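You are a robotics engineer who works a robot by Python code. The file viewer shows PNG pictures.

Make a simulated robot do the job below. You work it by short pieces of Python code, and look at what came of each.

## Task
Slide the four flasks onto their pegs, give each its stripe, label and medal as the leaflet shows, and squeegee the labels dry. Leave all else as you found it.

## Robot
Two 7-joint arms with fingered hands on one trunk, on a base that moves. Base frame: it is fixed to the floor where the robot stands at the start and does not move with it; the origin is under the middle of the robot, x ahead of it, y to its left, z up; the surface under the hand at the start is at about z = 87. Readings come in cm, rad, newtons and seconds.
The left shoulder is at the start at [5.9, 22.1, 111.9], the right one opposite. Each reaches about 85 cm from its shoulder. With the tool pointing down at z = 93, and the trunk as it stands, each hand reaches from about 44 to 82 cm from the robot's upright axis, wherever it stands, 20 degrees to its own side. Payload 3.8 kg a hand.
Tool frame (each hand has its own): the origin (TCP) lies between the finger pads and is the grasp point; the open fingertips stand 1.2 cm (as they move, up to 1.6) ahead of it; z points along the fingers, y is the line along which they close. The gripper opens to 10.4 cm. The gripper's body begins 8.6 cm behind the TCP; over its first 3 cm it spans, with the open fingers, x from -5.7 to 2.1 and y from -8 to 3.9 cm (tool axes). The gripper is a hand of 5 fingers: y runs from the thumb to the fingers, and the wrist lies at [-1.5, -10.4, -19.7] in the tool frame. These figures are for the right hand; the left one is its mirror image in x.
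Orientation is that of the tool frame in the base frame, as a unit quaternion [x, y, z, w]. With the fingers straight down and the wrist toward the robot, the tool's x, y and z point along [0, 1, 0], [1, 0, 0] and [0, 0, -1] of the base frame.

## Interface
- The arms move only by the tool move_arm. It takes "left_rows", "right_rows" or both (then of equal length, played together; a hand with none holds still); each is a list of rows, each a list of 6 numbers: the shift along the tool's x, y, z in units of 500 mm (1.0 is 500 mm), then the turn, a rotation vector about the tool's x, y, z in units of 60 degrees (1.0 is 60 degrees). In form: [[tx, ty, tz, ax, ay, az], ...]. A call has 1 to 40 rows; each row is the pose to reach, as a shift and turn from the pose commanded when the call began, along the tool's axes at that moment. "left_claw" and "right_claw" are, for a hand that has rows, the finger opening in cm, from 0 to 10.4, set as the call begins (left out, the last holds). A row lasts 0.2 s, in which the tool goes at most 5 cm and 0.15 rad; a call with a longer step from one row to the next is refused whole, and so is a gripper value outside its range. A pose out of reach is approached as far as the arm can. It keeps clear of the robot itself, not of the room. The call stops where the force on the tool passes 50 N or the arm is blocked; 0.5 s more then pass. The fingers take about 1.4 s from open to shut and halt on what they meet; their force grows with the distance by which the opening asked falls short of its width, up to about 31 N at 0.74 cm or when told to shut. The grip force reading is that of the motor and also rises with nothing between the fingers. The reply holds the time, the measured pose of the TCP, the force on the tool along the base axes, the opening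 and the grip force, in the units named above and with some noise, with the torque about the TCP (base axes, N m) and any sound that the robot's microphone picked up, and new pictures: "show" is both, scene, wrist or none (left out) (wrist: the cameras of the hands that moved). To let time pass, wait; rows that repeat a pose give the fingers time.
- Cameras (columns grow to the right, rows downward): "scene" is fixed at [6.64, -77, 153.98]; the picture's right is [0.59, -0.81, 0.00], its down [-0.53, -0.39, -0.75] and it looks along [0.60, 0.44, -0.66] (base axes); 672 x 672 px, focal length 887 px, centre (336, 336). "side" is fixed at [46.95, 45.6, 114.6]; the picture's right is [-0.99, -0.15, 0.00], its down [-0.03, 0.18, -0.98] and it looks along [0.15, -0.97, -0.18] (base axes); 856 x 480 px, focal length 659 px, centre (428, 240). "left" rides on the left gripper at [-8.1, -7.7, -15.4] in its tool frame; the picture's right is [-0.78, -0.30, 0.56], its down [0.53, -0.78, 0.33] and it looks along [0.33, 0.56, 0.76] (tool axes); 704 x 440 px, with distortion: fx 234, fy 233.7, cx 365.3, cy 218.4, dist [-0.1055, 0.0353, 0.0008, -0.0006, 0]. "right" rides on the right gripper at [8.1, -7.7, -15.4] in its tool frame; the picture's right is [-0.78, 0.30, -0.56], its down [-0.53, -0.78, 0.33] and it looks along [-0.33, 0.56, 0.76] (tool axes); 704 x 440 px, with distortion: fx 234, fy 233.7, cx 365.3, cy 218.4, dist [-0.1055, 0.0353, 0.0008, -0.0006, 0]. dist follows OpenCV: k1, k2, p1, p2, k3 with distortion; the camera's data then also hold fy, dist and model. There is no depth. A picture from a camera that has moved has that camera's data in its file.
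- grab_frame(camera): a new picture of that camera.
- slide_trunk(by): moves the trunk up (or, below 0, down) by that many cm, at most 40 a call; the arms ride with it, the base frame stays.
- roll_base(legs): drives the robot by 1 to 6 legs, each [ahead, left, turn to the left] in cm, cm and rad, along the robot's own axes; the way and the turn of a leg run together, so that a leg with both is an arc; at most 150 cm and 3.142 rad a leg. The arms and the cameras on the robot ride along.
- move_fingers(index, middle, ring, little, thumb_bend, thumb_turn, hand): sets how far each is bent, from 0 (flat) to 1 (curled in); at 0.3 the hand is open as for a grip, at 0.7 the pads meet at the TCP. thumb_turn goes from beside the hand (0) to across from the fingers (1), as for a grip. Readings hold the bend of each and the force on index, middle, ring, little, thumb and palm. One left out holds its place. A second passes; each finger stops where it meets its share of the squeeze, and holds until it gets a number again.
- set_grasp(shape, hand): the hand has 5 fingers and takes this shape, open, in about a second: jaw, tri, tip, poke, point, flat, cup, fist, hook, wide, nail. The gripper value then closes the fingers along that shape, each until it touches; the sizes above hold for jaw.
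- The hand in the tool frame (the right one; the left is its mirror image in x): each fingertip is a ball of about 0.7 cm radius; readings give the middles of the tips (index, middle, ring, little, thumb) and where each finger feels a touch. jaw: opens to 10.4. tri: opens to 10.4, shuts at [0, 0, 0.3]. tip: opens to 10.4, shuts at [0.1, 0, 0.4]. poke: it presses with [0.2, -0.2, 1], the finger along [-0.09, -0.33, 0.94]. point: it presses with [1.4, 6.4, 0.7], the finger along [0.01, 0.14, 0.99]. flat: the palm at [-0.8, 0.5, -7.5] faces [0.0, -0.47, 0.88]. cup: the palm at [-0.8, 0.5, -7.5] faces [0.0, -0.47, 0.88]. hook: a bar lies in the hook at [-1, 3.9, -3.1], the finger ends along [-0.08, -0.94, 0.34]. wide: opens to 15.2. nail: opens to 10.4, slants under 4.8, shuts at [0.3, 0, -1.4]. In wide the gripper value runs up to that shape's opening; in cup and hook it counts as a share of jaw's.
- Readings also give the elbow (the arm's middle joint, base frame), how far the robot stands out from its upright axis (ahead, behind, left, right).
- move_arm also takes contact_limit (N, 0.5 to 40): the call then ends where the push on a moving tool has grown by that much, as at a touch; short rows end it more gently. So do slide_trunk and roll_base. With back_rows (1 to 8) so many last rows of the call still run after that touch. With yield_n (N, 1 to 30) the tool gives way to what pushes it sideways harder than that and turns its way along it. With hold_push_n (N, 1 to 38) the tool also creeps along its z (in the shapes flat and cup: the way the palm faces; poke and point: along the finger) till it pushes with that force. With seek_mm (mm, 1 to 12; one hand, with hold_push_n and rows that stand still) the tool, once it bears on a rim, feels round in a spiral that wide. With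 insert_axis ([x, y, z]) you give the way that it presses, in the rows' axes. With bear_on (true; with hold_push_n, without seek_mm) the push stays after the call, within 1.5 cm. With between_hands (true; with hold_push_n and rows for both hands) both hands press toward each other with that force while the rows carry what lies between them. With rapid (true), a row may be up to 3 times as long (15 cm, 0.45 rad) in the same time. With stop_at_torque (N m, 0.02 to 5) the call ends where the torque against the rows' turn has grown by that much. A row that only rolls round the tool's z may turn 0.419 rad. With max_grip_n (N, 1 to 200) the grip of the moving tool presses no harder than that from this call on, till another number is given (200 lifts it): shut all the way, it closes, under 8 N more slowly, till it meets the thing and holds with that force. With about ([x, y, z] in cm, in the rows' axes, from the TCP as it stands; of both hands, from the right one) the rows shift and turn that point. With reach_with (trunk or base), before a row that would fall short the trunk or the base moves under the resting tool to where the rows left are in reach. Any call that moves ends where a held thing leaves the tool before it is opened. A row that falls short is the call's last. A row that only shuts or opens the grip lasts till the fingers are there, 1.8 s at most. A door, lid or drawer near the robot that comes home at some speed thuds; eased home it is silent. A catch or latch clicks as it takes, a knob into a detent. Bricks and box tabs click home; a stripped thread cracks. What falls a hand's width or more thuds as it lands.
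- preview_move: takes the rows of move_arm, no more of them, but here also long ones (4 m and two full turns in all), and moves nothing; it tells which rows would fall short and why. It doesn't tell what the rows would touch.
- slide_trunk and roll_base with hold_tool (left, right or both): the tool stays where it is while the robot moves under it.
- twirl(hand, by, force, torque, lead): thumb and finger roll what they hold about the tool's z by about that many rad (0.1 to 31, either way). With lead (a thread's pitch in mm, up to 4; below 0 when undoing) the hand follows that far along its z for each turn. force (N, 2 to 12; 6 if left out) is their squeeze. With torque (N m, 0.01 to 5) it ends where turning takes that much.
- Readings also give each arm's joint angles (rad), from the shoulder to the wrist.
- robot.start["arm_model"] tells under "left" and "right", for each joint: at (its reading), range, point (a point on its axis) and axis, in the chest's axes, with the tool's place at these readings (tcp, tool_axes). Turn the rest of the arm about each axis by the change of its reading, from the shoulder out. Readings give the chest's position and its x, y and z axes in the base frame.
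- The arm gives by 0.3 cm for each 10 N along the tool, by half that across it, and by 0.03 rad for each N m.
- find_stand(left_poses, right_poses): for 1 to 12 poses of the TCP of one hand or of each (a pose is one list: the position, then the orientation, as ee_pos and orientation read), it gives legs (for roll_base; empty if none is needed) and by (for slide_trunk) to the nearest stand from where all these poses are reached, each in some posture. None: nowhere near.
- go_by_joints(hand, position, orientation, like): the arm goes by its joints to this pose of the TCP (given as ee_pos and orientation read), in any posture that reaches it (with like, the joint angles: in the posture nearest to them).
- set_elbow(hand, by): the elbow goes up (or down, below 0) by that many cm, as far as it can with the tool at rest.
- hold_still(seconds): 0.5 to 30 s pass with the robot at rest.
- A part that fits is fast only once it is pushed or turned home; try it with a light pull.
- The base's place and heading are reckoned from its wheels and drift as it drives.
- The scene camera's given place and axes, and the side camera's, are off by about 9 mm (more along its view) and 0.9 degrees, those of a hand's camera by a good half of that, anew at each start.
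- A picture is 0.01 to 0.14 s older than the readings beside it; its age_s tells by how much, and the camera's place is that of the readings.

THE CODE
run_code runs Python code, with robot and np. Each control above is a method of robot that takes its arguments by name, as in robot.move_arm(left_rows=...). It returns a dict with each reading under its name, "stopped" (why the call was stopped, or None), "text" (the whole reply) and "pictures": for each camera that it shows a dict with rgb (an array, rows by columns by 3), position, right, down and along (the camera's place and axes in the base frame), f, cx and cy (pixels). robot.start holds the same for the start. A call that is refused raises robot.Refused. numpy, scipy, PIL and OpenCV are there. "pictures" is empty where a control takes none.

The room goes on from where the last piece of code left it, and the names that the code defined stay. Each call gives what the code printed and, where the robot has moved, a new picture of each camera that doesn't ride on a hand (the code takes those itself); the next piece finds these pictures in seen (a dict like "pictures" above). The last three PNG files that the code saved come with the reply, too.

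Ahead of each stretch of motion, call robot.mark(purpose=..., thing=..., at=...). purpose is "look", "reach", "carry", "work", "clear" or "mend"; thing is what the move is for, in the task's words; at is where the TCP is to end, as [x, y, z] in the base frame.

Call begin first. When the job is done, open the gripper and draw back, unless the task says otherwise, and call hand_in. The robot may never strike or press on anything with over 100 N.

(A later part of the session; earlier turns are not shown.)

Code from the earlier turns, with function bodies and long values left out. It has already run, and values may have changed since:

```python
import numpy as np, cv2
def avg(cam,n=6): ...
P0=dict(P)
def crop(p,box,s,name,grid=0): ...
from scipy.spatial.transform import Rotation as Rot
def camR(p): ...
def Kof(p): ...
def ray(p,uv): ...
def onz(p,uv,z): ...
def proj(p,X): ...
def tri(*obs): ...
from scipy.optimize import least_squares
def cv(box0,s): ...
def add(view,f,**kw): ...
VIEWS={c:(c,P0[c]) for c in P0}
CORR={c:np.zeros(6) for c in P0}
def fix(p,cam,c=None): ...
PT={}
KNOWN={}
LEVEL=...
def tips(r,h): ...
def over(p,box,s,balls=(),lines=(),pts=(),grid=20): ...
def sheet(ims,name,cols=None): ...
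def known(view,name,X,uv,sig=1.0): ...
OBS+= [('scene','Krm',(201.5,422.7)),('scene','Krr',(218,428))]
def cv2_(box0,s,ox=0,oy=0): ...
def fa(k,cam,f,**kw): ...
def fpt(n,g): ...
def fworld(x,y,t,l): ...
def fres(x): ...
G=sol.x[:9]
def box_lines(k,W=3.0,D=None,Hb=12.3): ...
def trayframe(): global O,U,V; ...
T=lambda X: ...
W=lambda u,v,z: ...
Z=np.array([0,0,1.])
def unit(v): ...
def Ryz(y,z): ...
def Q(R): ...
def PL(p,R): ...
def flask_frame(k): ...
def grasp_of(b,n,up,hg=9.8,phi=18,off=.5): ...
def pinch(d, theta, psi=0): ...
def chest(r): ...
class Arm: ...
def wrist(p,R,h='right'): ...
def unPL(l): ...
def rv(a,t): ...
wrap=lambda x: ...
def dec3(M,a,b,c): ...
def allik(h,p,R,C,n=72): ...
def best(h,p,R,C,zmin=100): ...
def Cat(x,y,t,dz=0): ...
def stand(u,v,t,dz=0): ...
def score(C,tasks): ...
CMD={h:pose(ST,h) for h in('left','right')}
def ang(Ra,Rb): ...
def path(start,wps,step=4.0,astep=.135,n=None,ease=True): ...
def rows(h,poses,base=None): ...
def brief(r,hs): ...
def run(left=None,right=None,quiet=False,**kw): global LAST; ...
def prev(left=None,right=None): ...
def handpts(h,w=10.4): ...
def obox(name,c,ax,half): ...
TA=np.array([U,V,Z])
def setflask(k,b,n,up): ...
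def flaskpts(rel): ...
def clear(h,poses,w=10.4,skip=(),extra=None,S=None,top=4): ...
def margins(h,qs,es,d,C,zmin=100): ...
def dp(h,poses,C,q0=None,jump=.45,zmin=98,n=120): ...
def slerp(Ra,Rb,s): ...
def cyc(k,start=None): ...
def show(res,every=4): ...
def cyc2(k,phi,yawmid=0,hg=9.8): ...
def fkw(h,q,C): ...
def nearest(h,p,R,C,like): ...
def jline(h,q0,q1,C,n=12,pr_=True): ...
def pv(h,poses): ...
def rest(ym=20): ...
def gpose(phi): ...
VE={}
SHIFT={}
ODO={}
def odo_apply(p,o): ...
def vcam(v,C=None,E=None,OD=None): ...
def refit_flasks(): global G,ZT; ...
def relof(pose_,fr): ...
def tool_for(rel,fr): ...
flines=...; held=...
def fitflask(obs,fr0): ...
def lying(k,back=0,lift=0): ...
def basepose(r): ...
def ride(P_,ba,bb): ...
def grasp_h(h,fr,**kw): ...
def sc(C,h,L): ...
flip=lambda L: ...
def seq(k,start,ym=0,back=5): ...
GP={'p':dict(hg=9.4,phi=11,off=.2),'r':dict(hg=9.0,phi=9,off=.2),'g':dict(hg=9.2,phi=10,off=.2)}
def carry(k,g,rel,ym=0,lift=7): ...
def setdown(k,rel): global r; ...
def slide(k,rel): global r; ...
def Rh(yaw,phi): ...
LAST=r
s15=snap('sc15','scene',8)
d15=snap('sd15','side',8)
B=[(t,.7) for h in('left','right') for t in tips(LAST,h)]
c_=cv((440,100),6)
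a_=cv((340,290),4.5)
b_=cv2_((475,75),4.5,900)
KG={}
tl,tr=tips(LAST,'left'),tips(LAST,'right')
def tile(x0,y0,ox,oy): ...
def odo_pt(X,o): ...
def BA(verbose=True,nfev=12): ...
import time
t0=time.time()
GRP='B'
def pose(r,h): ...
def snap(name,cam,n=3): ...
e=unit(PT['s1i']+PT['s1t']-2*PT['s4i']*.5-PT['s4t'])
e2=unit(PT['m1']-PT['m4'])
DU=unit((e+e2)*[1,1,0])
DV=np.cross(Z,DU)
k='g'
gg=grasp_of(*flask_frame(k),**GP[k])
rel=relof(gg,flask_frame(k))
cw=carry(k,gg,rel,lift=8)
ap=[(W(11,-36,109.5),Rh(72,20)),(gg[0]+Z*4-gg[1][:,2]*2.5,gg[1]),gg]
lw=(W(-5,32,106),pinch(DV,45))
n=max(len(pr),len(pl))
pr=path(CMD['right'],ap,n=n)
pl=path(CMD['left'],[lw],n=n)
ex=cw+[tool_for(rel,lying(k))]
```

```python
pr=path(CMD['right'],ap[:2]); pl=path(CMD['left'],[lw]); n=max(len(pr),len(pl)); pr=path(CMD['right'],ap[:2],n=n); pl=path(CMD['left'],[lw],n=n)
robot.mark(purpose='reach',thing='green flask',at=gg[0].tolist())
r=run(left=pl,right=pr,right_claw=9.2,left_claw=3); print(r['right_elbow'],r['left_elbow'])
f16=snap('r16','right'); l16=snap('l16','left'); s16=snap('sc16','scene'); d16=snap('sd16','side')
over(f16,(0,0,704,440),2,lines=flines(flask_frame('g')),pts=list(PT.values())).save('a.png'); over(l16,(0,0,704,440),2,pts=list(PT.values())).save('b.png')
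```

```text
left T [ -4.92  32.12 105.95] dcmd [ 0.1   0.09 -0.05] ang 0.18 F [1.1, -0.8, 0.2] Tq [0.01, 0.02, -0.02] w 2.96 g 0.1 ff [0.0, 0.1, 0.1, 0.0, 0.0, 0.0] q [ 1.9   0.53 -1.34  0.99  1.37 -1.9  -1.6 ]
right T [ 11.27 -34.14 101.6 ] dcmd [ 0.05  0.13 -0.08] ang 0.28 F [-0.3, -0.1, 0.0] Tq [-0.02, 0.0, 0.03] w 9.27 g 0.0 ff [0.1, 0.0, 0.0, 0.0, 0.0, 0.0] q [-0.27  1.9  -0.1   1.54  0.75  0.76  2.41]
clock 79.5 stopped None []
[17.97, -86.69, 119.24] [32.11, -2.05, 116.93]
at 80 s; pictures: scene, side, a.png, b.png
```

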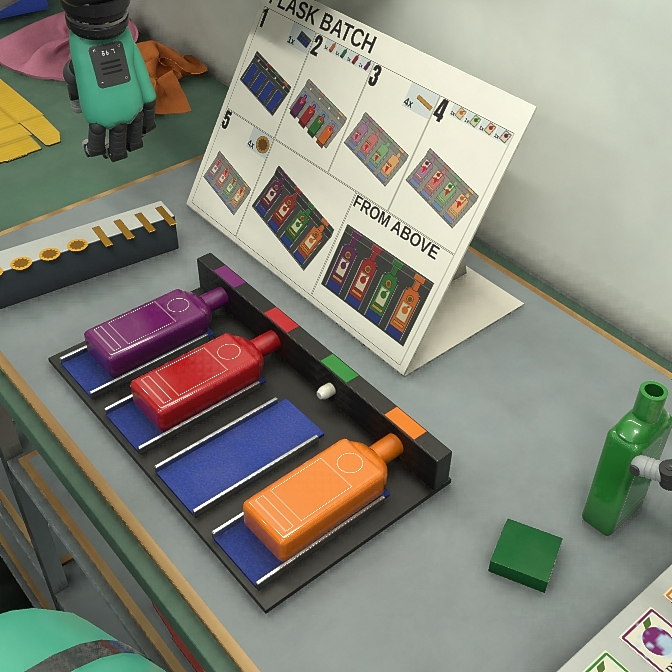

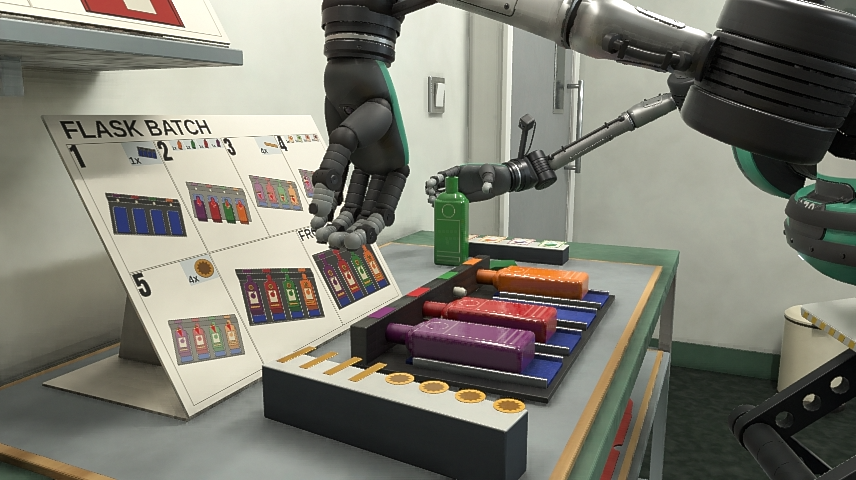

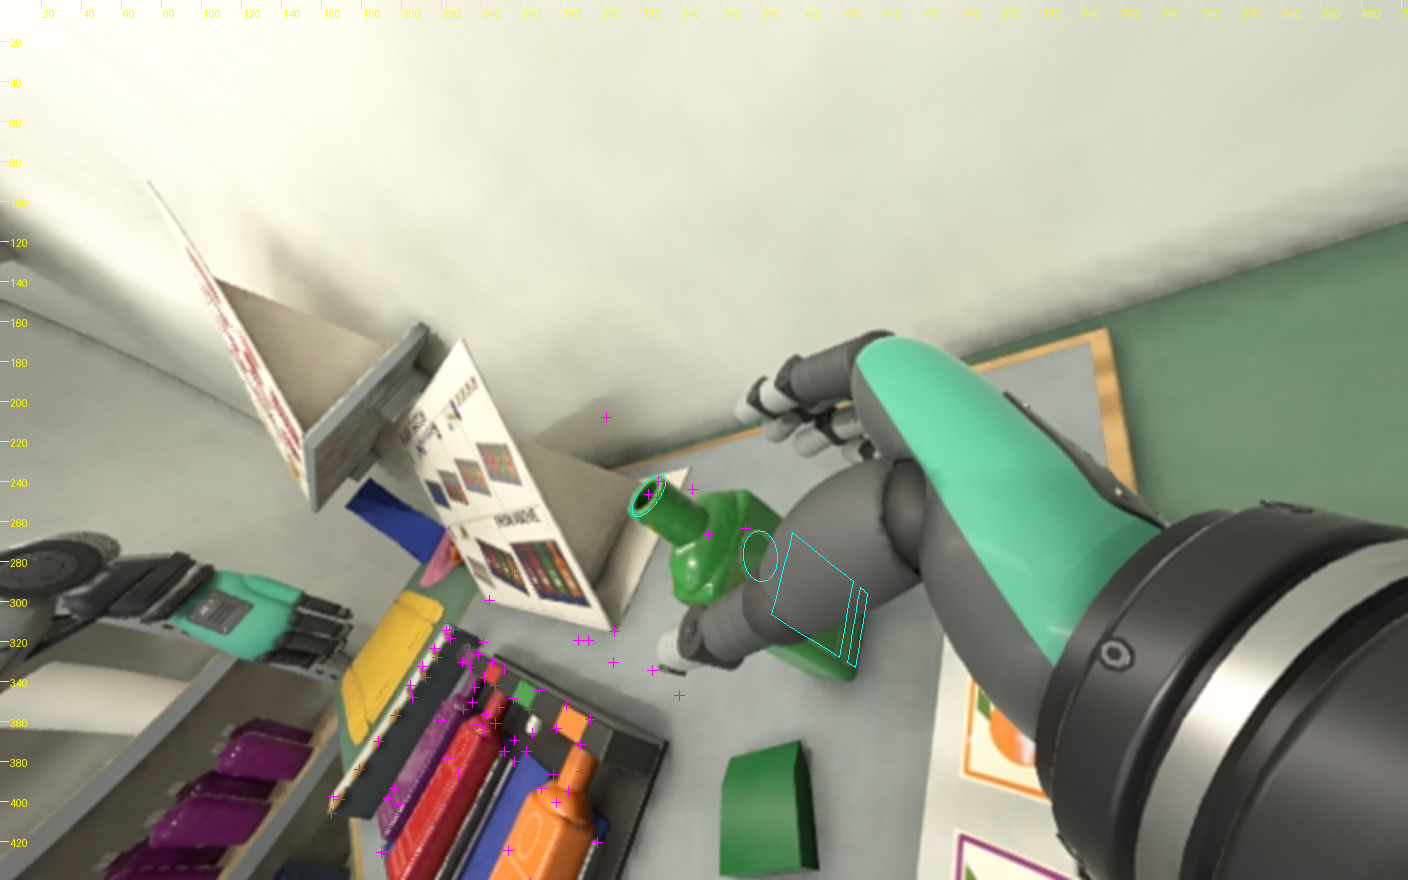

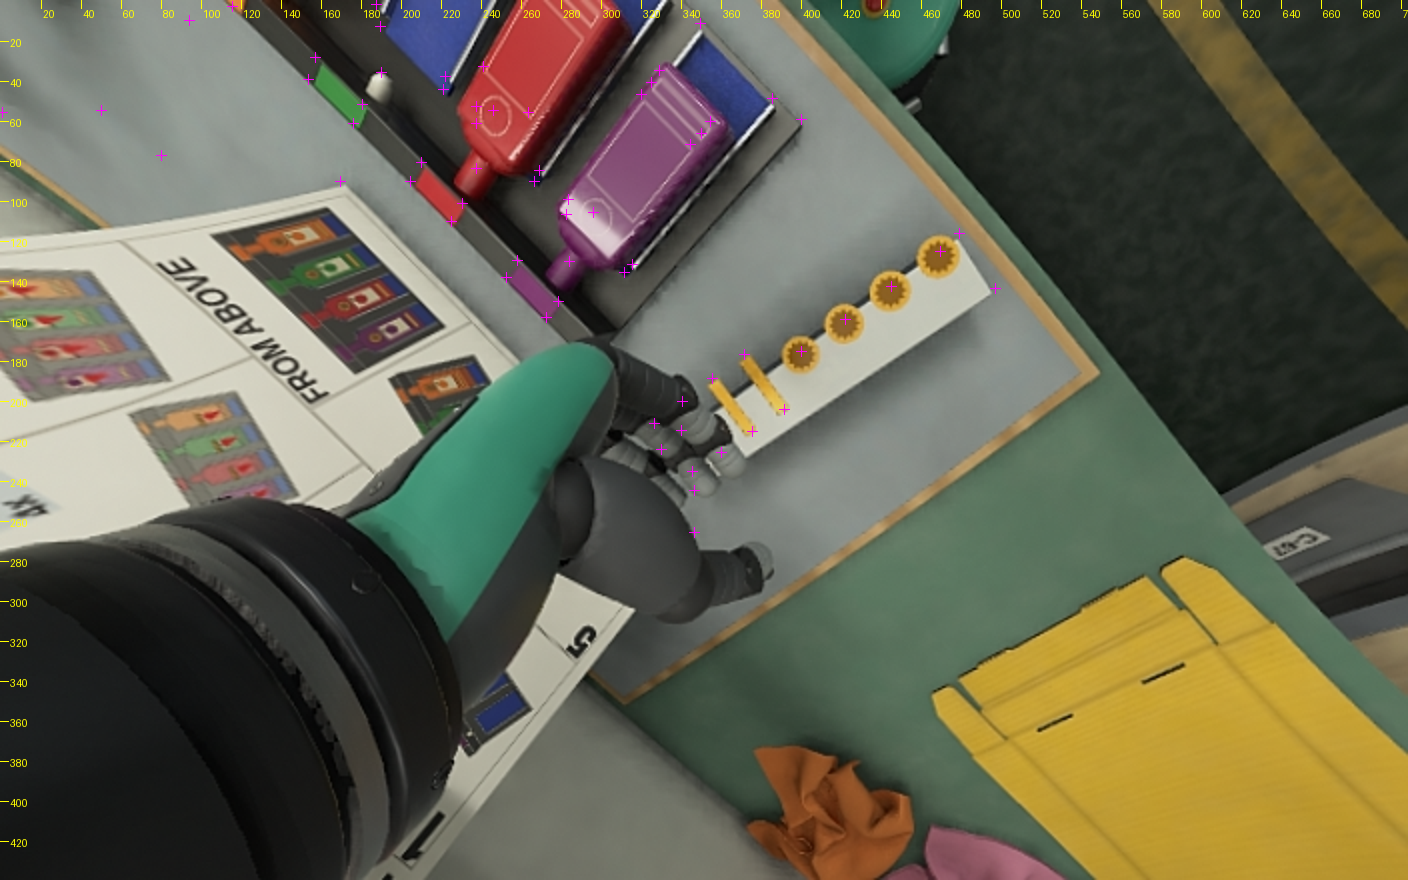

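```python
r=run(right=path(CMD['right'],[gg],step=2))
r=run(right=[gg],right_claw=0); print(r['right_fingertips'])
f17=snap('r17','right')
rel=relof(pose(LAST,'right'),flask_frame(k)); g=CMD['right']; cw=carry(k,g,rel,lift=8)
pr=path(g,[(g[0]+Z*1.5,g[1])]+cw,step=3.6,astep=.11); t=pv('right',pr+[tool_for(rel,lying(k))]); print(t)
over(f17,(200,100,560,440),3,lines=flines(flask_frame('g'))).save('c.png')
if 'every row' in t:
    robot.mark(purpose='carry',thing='green flask',at=tool_for(rel,lying(k,back=2.4))[0].tolist())
    r=run(right=pr); print(r['right_fingertips'])
    f3=snap('r18','right'); s3=snap('sc18','scene'); d3=snap('sd18','side'); LL=flines(held(r,'right',rel))
    sheet([over(f3,(200,90,440,380),3.7,lines=LL,grid=10),over(s3,(135,345,345,525),4.4,lines=LL)],'a.png'); over(d3,(420,230,620,340),7,lines=LL).save('b.png')
```

```text
right T [ 10.99 -31.68  97.04] dcmd [-0.1   0.16 -0.21] ang 0.17 F [0.9, -0.5, -0.7] Tq [0.02, 0.01, -0.05] w 9.27 g 0.1 ff [0.0, 0.0, 0.0, 0.0, 0.0, 0.0] q [-0.55  1.88  0.13  1.55  0.83  0.73  2.26]
clock 80.9 stopped None []
right T [ 11.01 -31.68  97.03] dcmd [-0.08  0.16 -0.22] ang 0.32 F [0.7, -0.1, 0.6] Tq [0.01, -0.01, 0.02] w 5.24 g 31.4 ff [11.5, 4.8, 2.5, 0.1, 18.2, 0.1] q [-0.55  1.88  0.13  1.55  0.82  0.73  2.26]
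clock 83.1 stopped None []
[[0.62, 3.32, 0.47], [-1.15, 3.4, 0.4], [-2.79, 3.55, -0.03], [-4.33, 3.14, -1.24], [0.12, -3.33, 0.42]]
right hand would fall short: row 19, 20, 21, 22, 23, 24, 25, 26 (row 19: joint 2, 6 at its end (1 is at the shoulder); short by 1.8 cm and 0.105 rad; another posture of the arm reaches the last pose; with reach_with the robot looks for a place from which the rows are in reach)
at 83 s; pictures: scene, side, c.png
```

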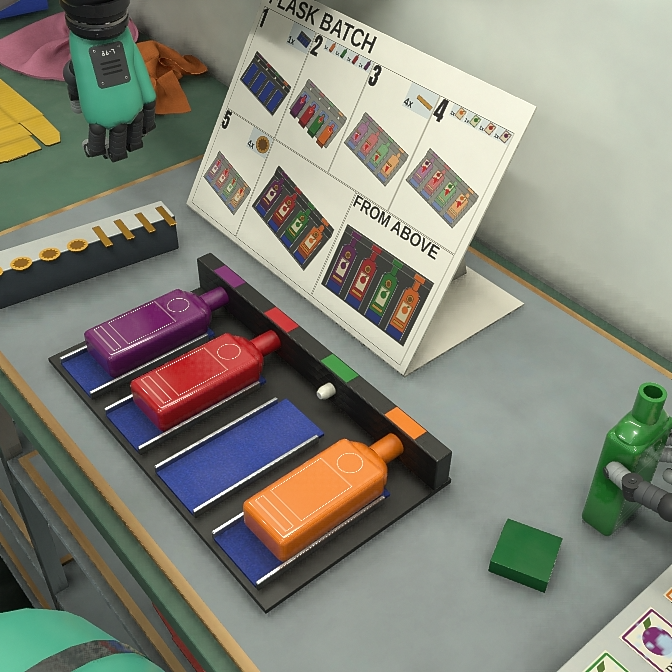

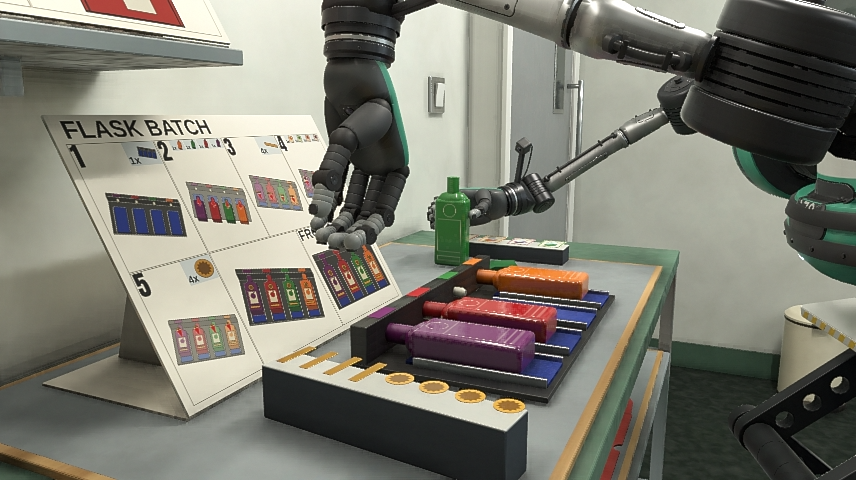

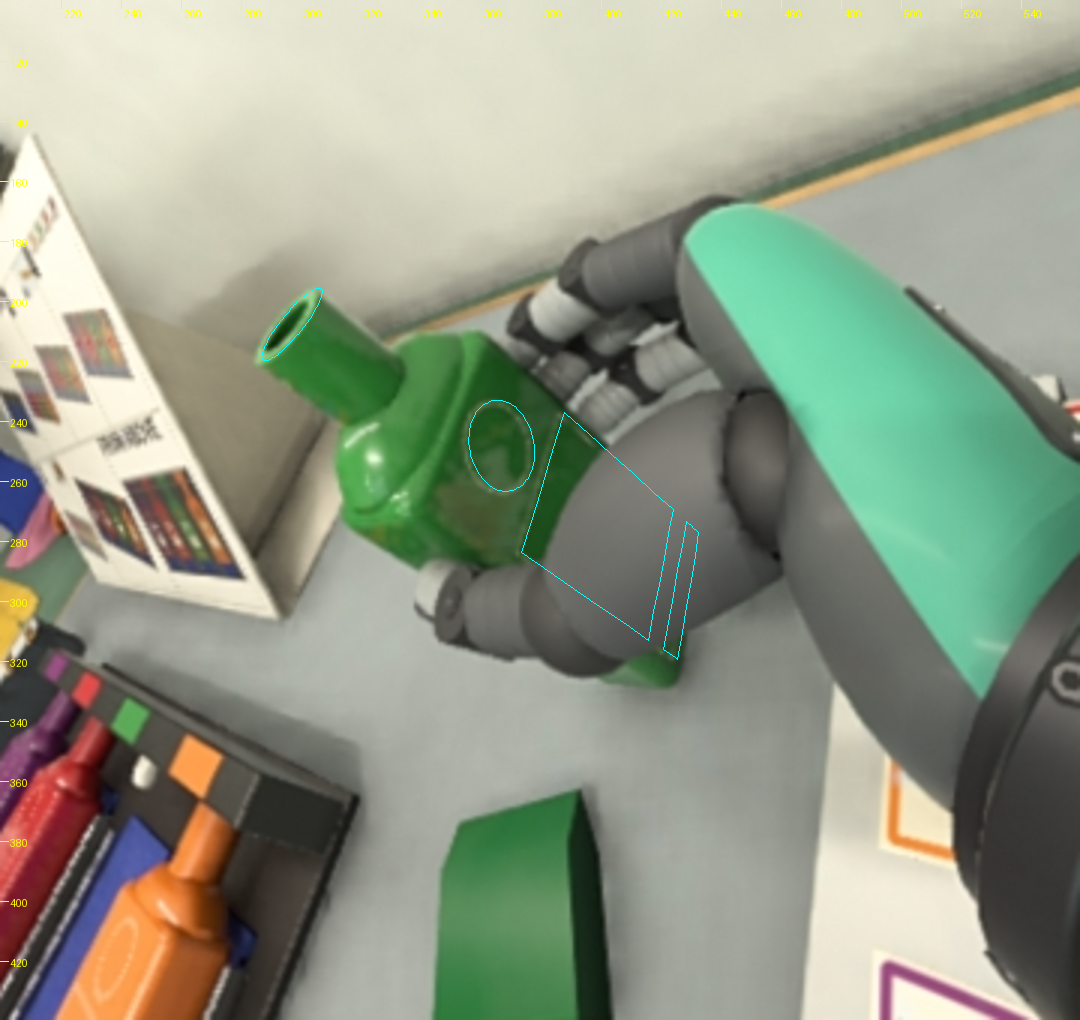

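```python
pl_=tool_for(rel,lying(k,back=2.6,lift=1.5)); ab=(pl_[0]+Z*4-U*.5,pl_[1]); hm=tool_for(rel,lying(k))
def Rh2(yaw,phi): return Rh(yaw,phi)
good=[]
for lift in (7,):
  for pos in [(5,-20,105),(0,-18,104),(5,-14,106),(-5,-20,103),(8,-20,110)]:
    for yaw,ph in [(20,20),(45,20),(70,30),(45,50),(20,50),(70,60),(0,30)]:
        L=path(g,[(g[0]+Z*lift,g[1]),(W(*pos),Rh(yaw,ph)),ab,pl_],step=4.5,astep=.14)
        if len(L)>39: continue
        t=pv('right',L+[hm])
        if 'every' in t: good.append((pos,yaw,ph)); print(pos,yaw,ph,'OK',len(L))
print(good)
print(show(dp('right',[g]*6+pr+[hm],chest(LAST),np.array(LAST['right_joint angles']))))
```

```text
(5, -20, 105) 70 30 OK 20
(5, -20, 105) 45 50 OK 21
(5, -20, 105) 20 50 OK 22
(0, -18, 104) 70 30 OK 21
(0, -18, 104) 45 50 OK 21
(5, -14, 106) 45 50 OK 21
(5, -14, 106) 20 50 OK 22
(8, -20, 110) 45 20 OK 22
(8, -20, 110) 20 50 OK 22
[((5, -20, 105), 70, 30), ((5, -20, 105), 45, 50), ((5, -20, 105), 20, 50), ((0, -18, 104), 70, 30), ((0, -18, 104), 45, 50), ((5, -14, 106), 45, 50), ((5, -14, 106), 20, 50), ((8, -20, 110), 45, 20), ((8, -20, 110), 20, 50)]
cost 1000011.0 min margin 0.18
  0 [-0.54  1.93  0.06  1.54  0.92  0.77  2.23] [ 20.24 -86.36 118.01] 0.61
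  4 [-0.54  1.93  0.06  1.54  0.92  0.77  2.23] [ 20.24 -86.36 118.01] 0.61
  8 [-0.13  2.02 -0.2   1.65  0.86  0.69  2.41] [ 17.52 -85.8  122.79] 0.54
  12 [ 0.19  2.35 -0.34  2.13  1.19  0.16  2.39] [ 13.15 -81.04 131.82] 0.22
  16 [ 1.34  1.35 -0.83  2.31  1.18 -1.4   2.21] [ 19.69 -87.21 110.46] 0.21
  20 [ 2.31  0.89 -1.78  2.12  1.53 -1.67  2.66] [ 28.32 -79.57 122.55] 0.34
  24 [ 2.59  0.31 -2.19  1.73  2.1  -1.63  2.73] [ 30.08 -65.19 132.1 ] 0.28
  28 [ 2.38 -0.09 -2.34  1.28  2.42 -1.82  2.73] [ 33.61 -53.51 127.39] 0.19
  31 [ 2.21 -0.1  -2.36  1.16  2.31 -1.79  2.7 ] [ 35.8  -53.18 123.06] 0.21
None
at 83 s; pictures: scene, side
```

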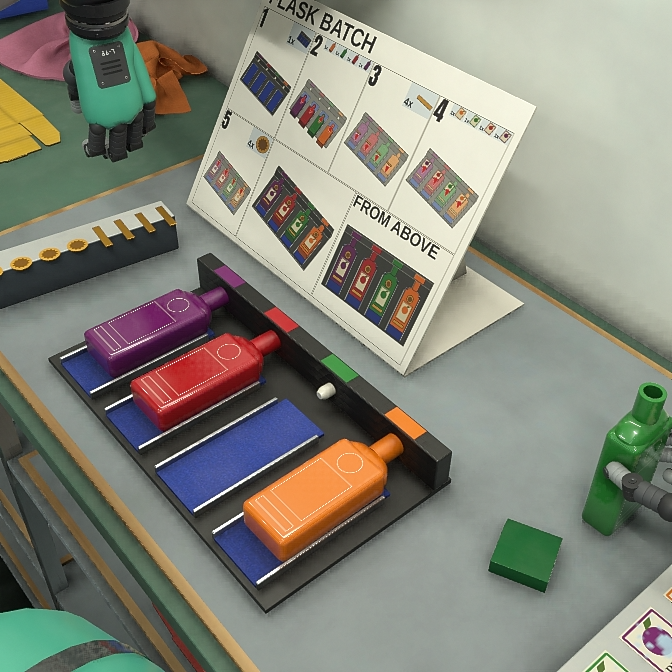

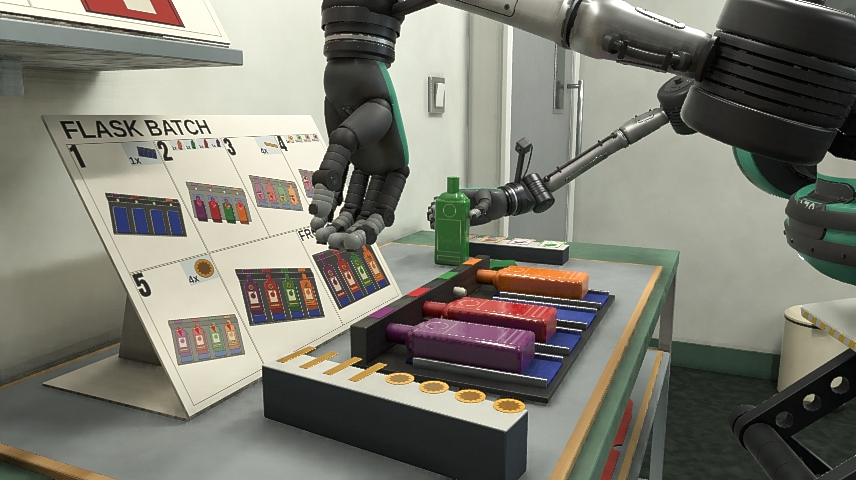

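```python
wps=[(g[0]+Z*7,g[1]),(W(5,-20,105),Rh(45,50)),ab,pl_]
L=path(g,wps,step=3.8,astep=.12); clear('right',path(g,wps,step=1,astep=.04)[2:],5.4,skip=('fg','ng'),extra=flaskpts(rel),top=6); t=pv('right',L+[hm]); print(t,len(L))
if 'every row' in t:
    robot.mark(purpose='carry',thing='green flask',at=tool_for(rel,lying(k,back=2.4))[0].tolist())
    r=run(right=L[:-2]); 
    t=pv('right',L[-2:]+[hm]); print(t)
    if 'every row' in t and not r['stopped']: r=run(right=L[-2:])
    print(r['right_fingertips'])
    f3=snap('r18','right'); s3=snap('sc18','scene'); d3=snap('sd18','side'); LL=flines(held(r,'right',rel))
    sheet([over(f3,(200,90,440,380),3.7,lines=LL,grid=10),over(s3,(135,345,345,525),4.4,lines=LL)],'a.png'); over(d3,(420,230,620,340),7,lines=LL).save('b.png')
```

```text
clear right 68 rows [(0.94, 'tray', 67, (-8.1, -2.2, 3.2)), (2.36, 'fr', 67, (0.0, -3.4, 0.2)), (2.61, 'table', 67, (-8.1, -2.2, 3.2)), (2.71, 'fo', 67, (0.6, 3.4, 0.3)), (2.98, 'wall', 67, (5.6, 0.1, -0.4)), (4.12, 'squeegee', 0, (-8.1, -2.2, 3.2))]
every row is in reach 24
right T [-9.94 -4.52 96.79] dcmd [ 0.09  0.05 -0.04] ang 0.33 F [0.2, 0.9, -1.7] Tq [-0.02, -0.04, -0.04] w 4.48 g 31.0 ff [16.5, 8.8, 4.0, 0.0, 29.4, 0.1] q [ 2.21  0.03 -2.08  1.27  2.19 -1.96  2.86]
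clock 89.3 stopped None []
every row is in reach
right T [-9.42 -4.58 92.68] dcmd [ 0.1  -0.01 -0.16] ang 0.4 F [0.8, -0.4, -2.0] Tq [0.02, -0.04, -0.01] w 4.48 g 30.9 ff [16.5, 8.7, 4.2, 0.0, 29.5, 0.0] q [ 2.14  0.02 -2.11  1.27  2.14 -1.91  2.87]
clock 90.7 stopped None []
[[0.72, 3.35, 0.38], [-0.93, 3.44, 0.43], [-2.78, 3.38, 0.01], [-4.34, 2.86, -1.22], [-0.01, -3.37, 0.22]]
at 91 s; pictures: scene, side, a.png, b.png
```

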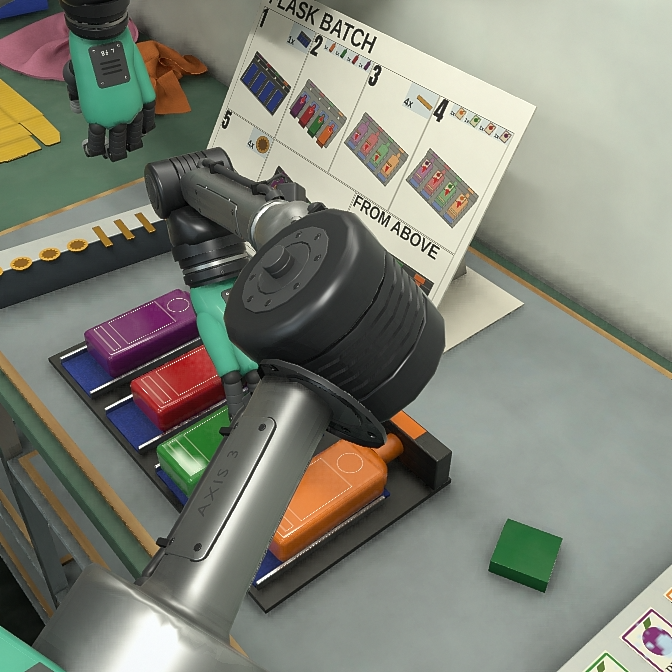

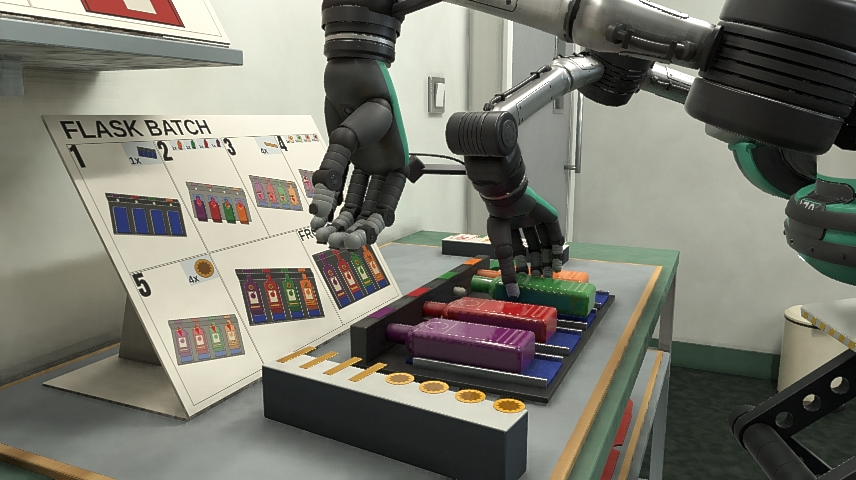

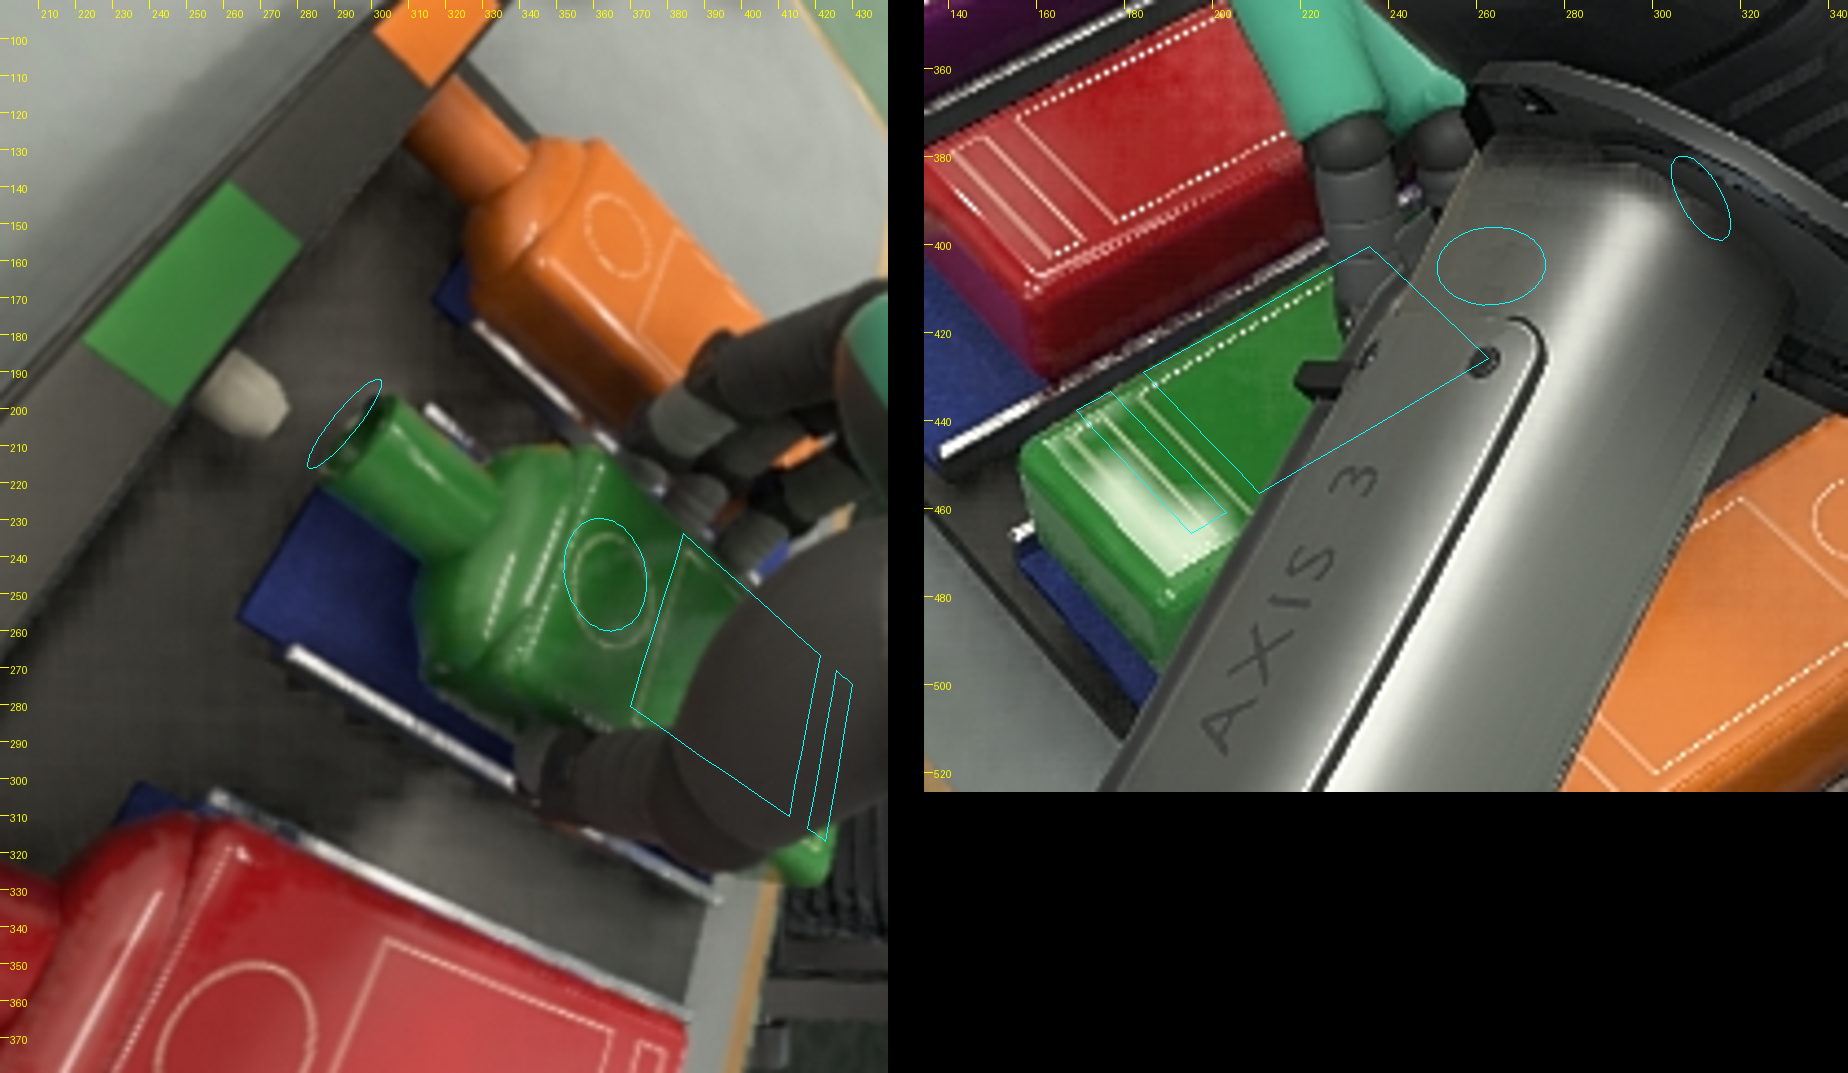

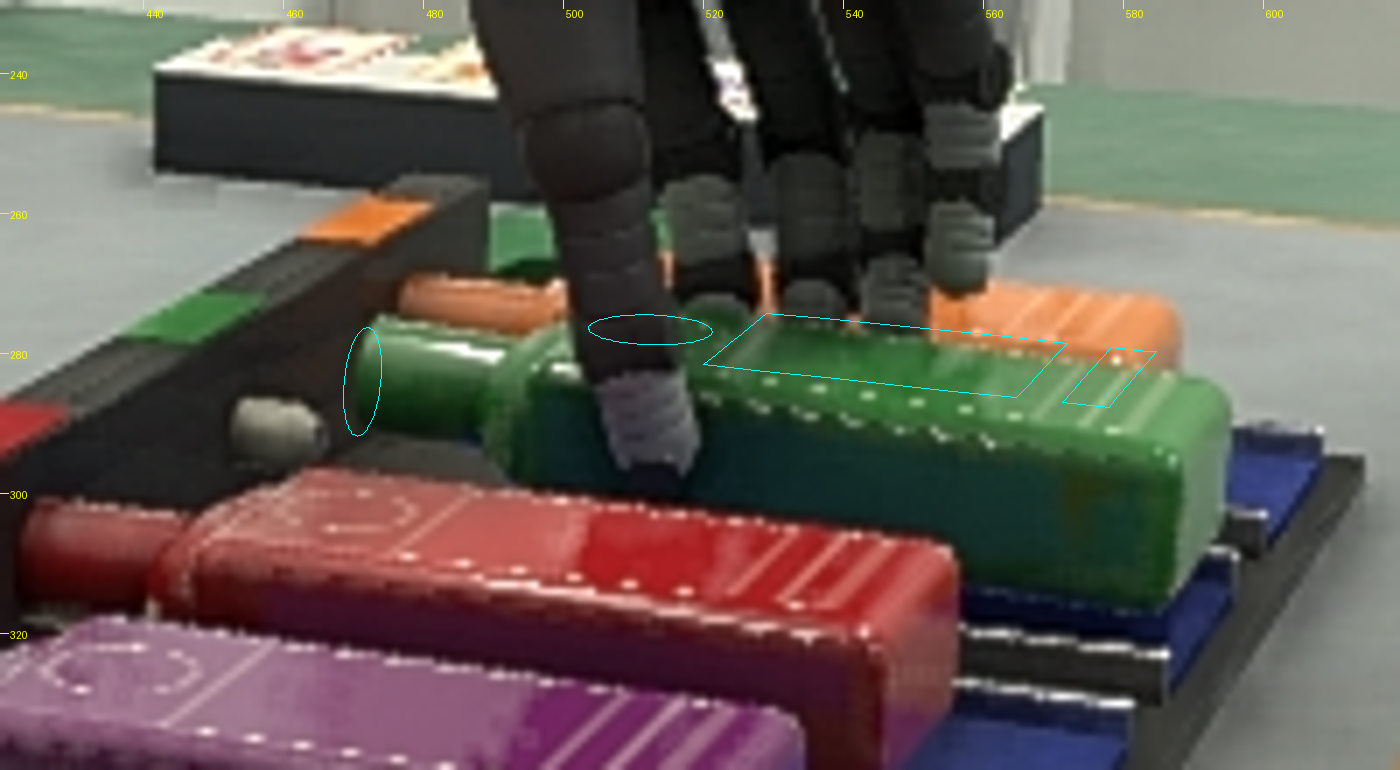

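```python
a_=cv((200,90),3.7); fC=cv2_((135,345),4.4,924); fD=cv((420,230),7)
add('r18',a_,gFR=(230,180),gNR=(302,244),gNL=(174,407),gFL=(81,340),oFL=(373,31),oNL=(427,88),gLf=(290,651),gRf=(428,408),oLf=(476,322),rRf=(214,794),gLn=(720,901),brR=(139,782),LrTR=(387,939),LrBR=(613,1030),LrsTR=(640,1043),LrsBR=(666,1048),LoC=(617,235),LoTR=(676,230),LoTL=(637,331))
add('scene',fC,LrBL=(1017,119),LrBR=(1117,222),LrsTL=(981,137),LrsTR=(1083,240),LrsBR=(1052,256))
a_=cv((0,0),2)
add('l16',a_,m1=(801,354),m2=(845,324),m3=(890,291),m4=(938,257),s4t=(745,359),s4i=(785,412),s3t=(712,383),s3i=(751,434),dNL=(994,293),LrC=(492,115),LpC=(596,217),pLn=(771,105),pRn=(701,34),pRf=(543,176),gFL=(359,128),gNL=(368,111),gFR=(312,86),gNR=(322,64),rFL=(453,224),rNL=(464,208),rFR=(414,184),rNR=(424,166))
old={h:pose(LAST,h) for h in CMD}; BA(nfev=8)
for h in CMD: CMD[h]=(CMD[h][0]+pose(LAST,h)[0]-old[h][0],pose(LAST,h)[1]@old[h][1].T@CMD[h][1])
obs=[(vcam('sc18'),n,fC(*v)) for n,v in dict(BL=(1141,396),sTL=(1102,417),sBL=(1070,435)).items()]+[(vcam('sd18'),'mouth',fD(372,373)),(vcam('sd18'),'sBL',fD(1118,426)),(vcam('sd18'),'BL',fD(1020,416))]
a_=cv((200,90),3.7); obs+=[(vcam('r18'),n,a_(*v)) for n,v in dict(mouth=(357,439),c=(612,590),TR=(689,552),TL=(638,720)).items()]
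fr=fitflask(obs,held(LAST,'right',rel)); print(T(fr[0]),fr[1]@TA.T,fr[2]@TA.T,T(fr[0]+fr[2]*G[1])); print(T(held(LAST,'right',rel)[0]))
rel=relof(pose(LAST,'right'),fr); print(T(tool_for(rel,lying(k))[0]),pv('right',[tool_for(rel,lying(k,back=2.5,lift=.6)),tool_for(rel,lying(k,back=-.4))]))
```

```text
scene [ 0.04  0.75 -0.05] [-0.15  1.4   0.32]
side [-0.34  0.02  0.73] [-0.17 -0.45 -0.1 ]
left [ 0.01  0.34 -0.6 ] [-0.07 -0.2   0.38]
right [-0.09  0.26  0.12] [-0.26  0.4  -0.07]
odo B [-0.07 -0.23] 0.09537619294008455
scene rms 0.41 [('Krt', [1.5, -2.6]), ('Krm', [1.5, -1.5]), ('Kt1', [-0.6, 1.6]), ('KBli', [-1.4, 0.1])]
side rms 0.38 [('pFL', [-2.0, -0.1]), ('lfR', [0.6, 1.5])]
left rms 0.16 [0.01 0.08 0.02] [-0.1  -0.03  0.06] []
right rms 0.3 [ 0.09  0.01 -0.07] [0.02 0.09 0.04] []
r1 rms 0.31 [-0.11  0.12  0.14] [ 0.03 -0.06 -0.09] []
ownright rms 0.85 [('ORt', [1.3, -1.1])]
ownleft rms 0.89 [('OLt', [-1.0, -1.5])]
r3 rms 0.23 [-0.06  0.05 -0.05] [-0.11 -0.09 -0.01] []
r9 rms 0.32 [-0.09 -0.09 -0.08] [-0.02 -0.04  0.06] []
r12 rms 0.46 [-0.05 -0.   -0.08] [-0.11  0.04 -0.08] [('rLn', [2.0, 0.7])]
r14 rms 0.33 [-0.01 -0.05  0.14] [ 0.08 -0.06 -0.02] []
l14 rms 0.21 [ 0.02 -0.   -0.02] [-0.    0.06 -0.04] []
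l15 rms 0.24 [ 0.06  0.09 -0.  ] [-0.06  0.09 -0.01] []
l16 rms 2.95 [ 0.07  0.   -0.15] [ 0.21  0.04 -0.03] [('pRn', [-0.0, -1.6]), ('pRf', [13.5, 13.8])]
r18 rms 0.25 [ 0.01 -0.1   0.  ] [-0.    0.03  0.09] []
fit res [-0.8 -0.5  0.6 -0.7  0.2 -0.1  0.  -0.2  1.   0.7  1.8  0.2 -0.2 -0.3  0.6 -0.  -0.6 -1.1 -0.7  0.4]
[-18.67  -4.88  91.6 ] [-0.04  0.    1.  ] [1.   0.01 0.04] [-2.9  -4.67 92.3 ]
[-18.47  -4.87  92.07]
[-6.68 -4.65 91.4 ] every row is in reach
at 91 s; pictures: scene, side
```

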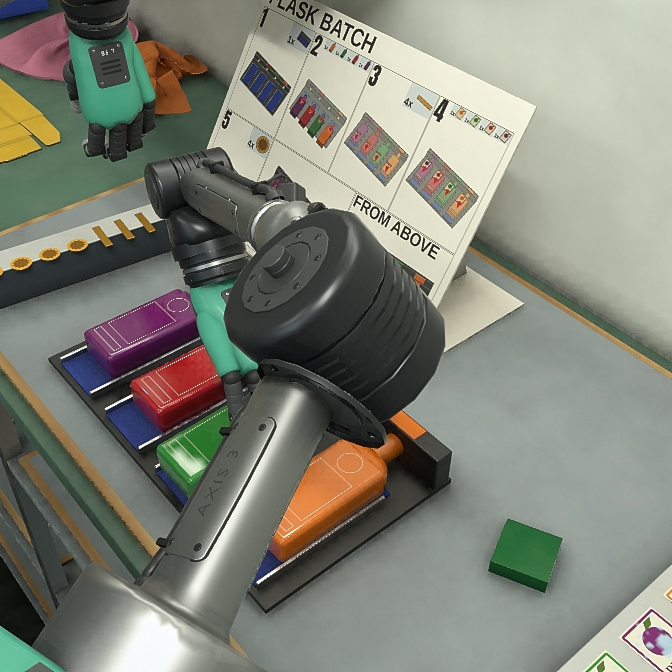

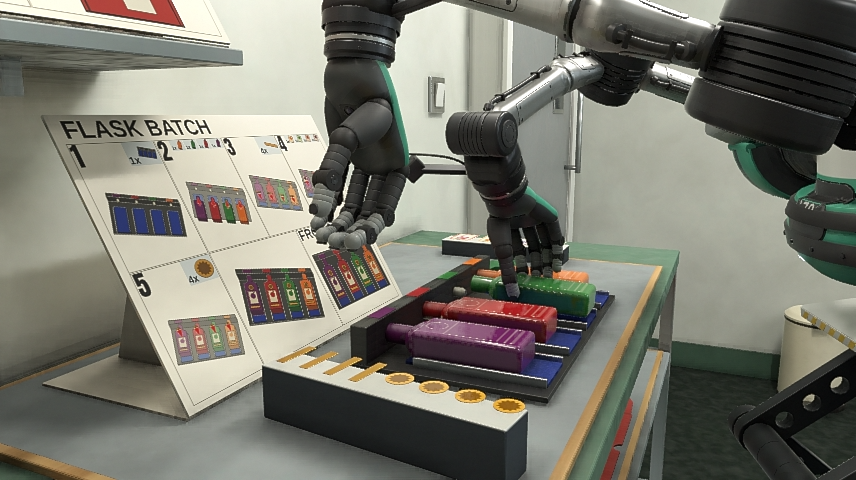

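```python
OBS[:]=[(v,'rLf' if (v,n)==('l16','pRf') else n,u) for v,n,u in OBS]
setdown(k,rel)
d3=snap('tmp','side'); f3=snap('r19','right'); LL=flines(held(r,'right',rel))
sheet([over(f3,(220,130,480,380),3,lines=LL,pts=list(PT.values())),over(d3,(430,250,560,340),7,lines=LL)],'a.png')
```

```text
right T [-9.28 -4.56 91.85] dcmd [-0.07  0.11 -0.15] ang 0.29 F [0.7, 0.0, -1.7] Tq [-0.01, -0.06, -0.02] w 4.48 g 30.5 ff [16.4, 8.8, 4.1, 0.0, 29.6, 0.0] q [ 2.1   0.01 -2.11  1.21  2.15 -1.92  2.83]
clock 91.4 stopped None []
(resynced right )
right T [-9.1  -4.69 91.57] dcmd [0. 0. 0.] ang 0.0 F [0.2, -0.1, -1.0] Tq [0.0, -0.05, 0.01] w 4.48 g 30.7 ff [16.8, 8.9, 4.2, 0.0, 29.8, 0.0] q [ 2.09  0.02 -2.11  1.21  2.14 -1.92  2.83]
clock 92.7 stopped stopped in row 4 (right hand): the force on the tool changed by as much as was asked; the commanded pose now lies on the row's line, as far along as the tool got []
bottom [-18.42  -4.79  90.89] mouth [-2.63 -4.72 90.91]
at 93 s; pictures: scene, side, a.png
```

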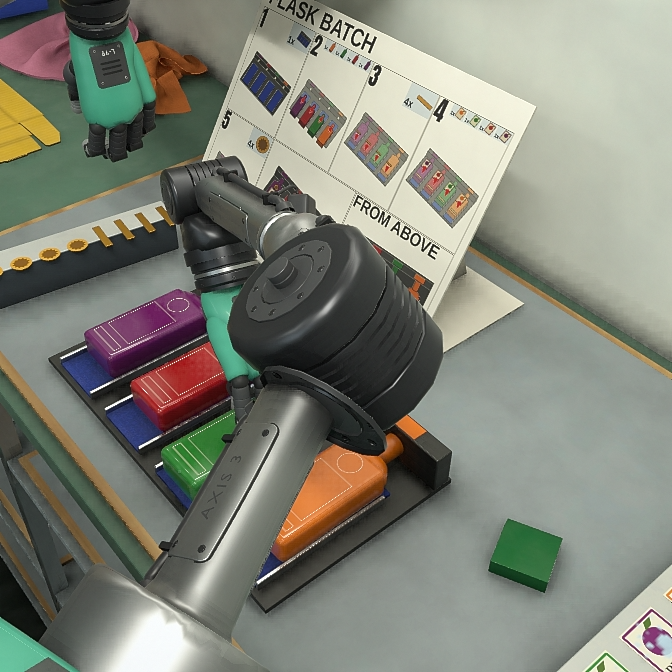

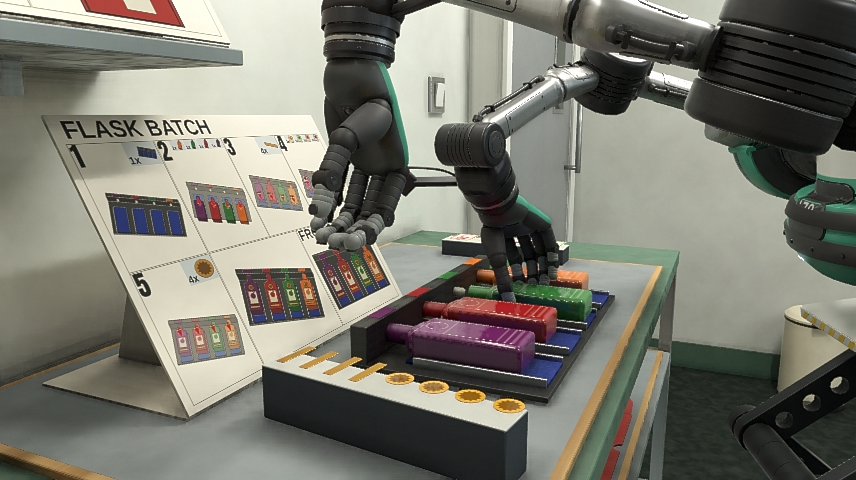

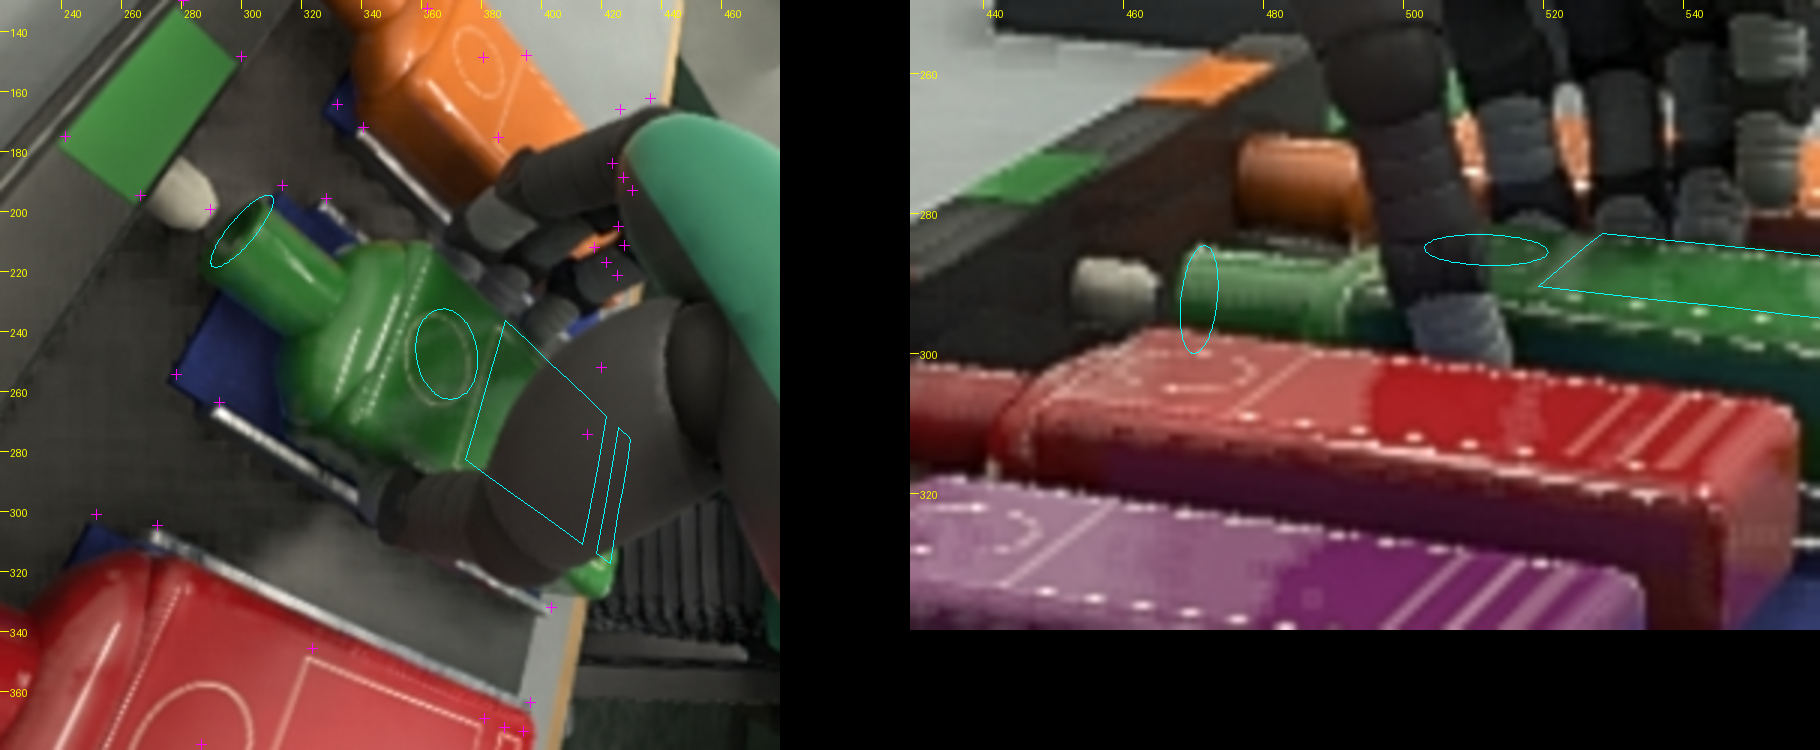

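```python
slide(k,rel)
d4=snap('tmp','side'); f4=snap('r20','right'); LL=flines(lying(k))
sheet([over(d4,(420,240,620,340),4.5,lines=LL),over(f4,(240,130,500,380),3.4,lines=LL)],'a.png',2)
```

```text
(resynced right )
right T [-6.63 -4.62 91.57] dcmd [0. 0. 0.] ang 0.0 F [-1.2, 1.2, -1.3] Tq [0.01, -0.07, 0.08] w 4.45 g 30.7 ff [16.6, 8.6, 3.8, 0.0, 29.3, 0.0] q [ 2.06 -0.01 -2.12  1.09  2.1  -1.95  2.74]
clock 94.9 stopped stopped in row 7 (right hand): the force on the tool changed by as much as was asked; the commanded pose now lies on the row's line, as far along as the tool got []
bottom [-15.95  -4.74  90.93] mouth [-0.16 -4.64 90.89]
at 95 s; pictures: scene, side, a.png
```

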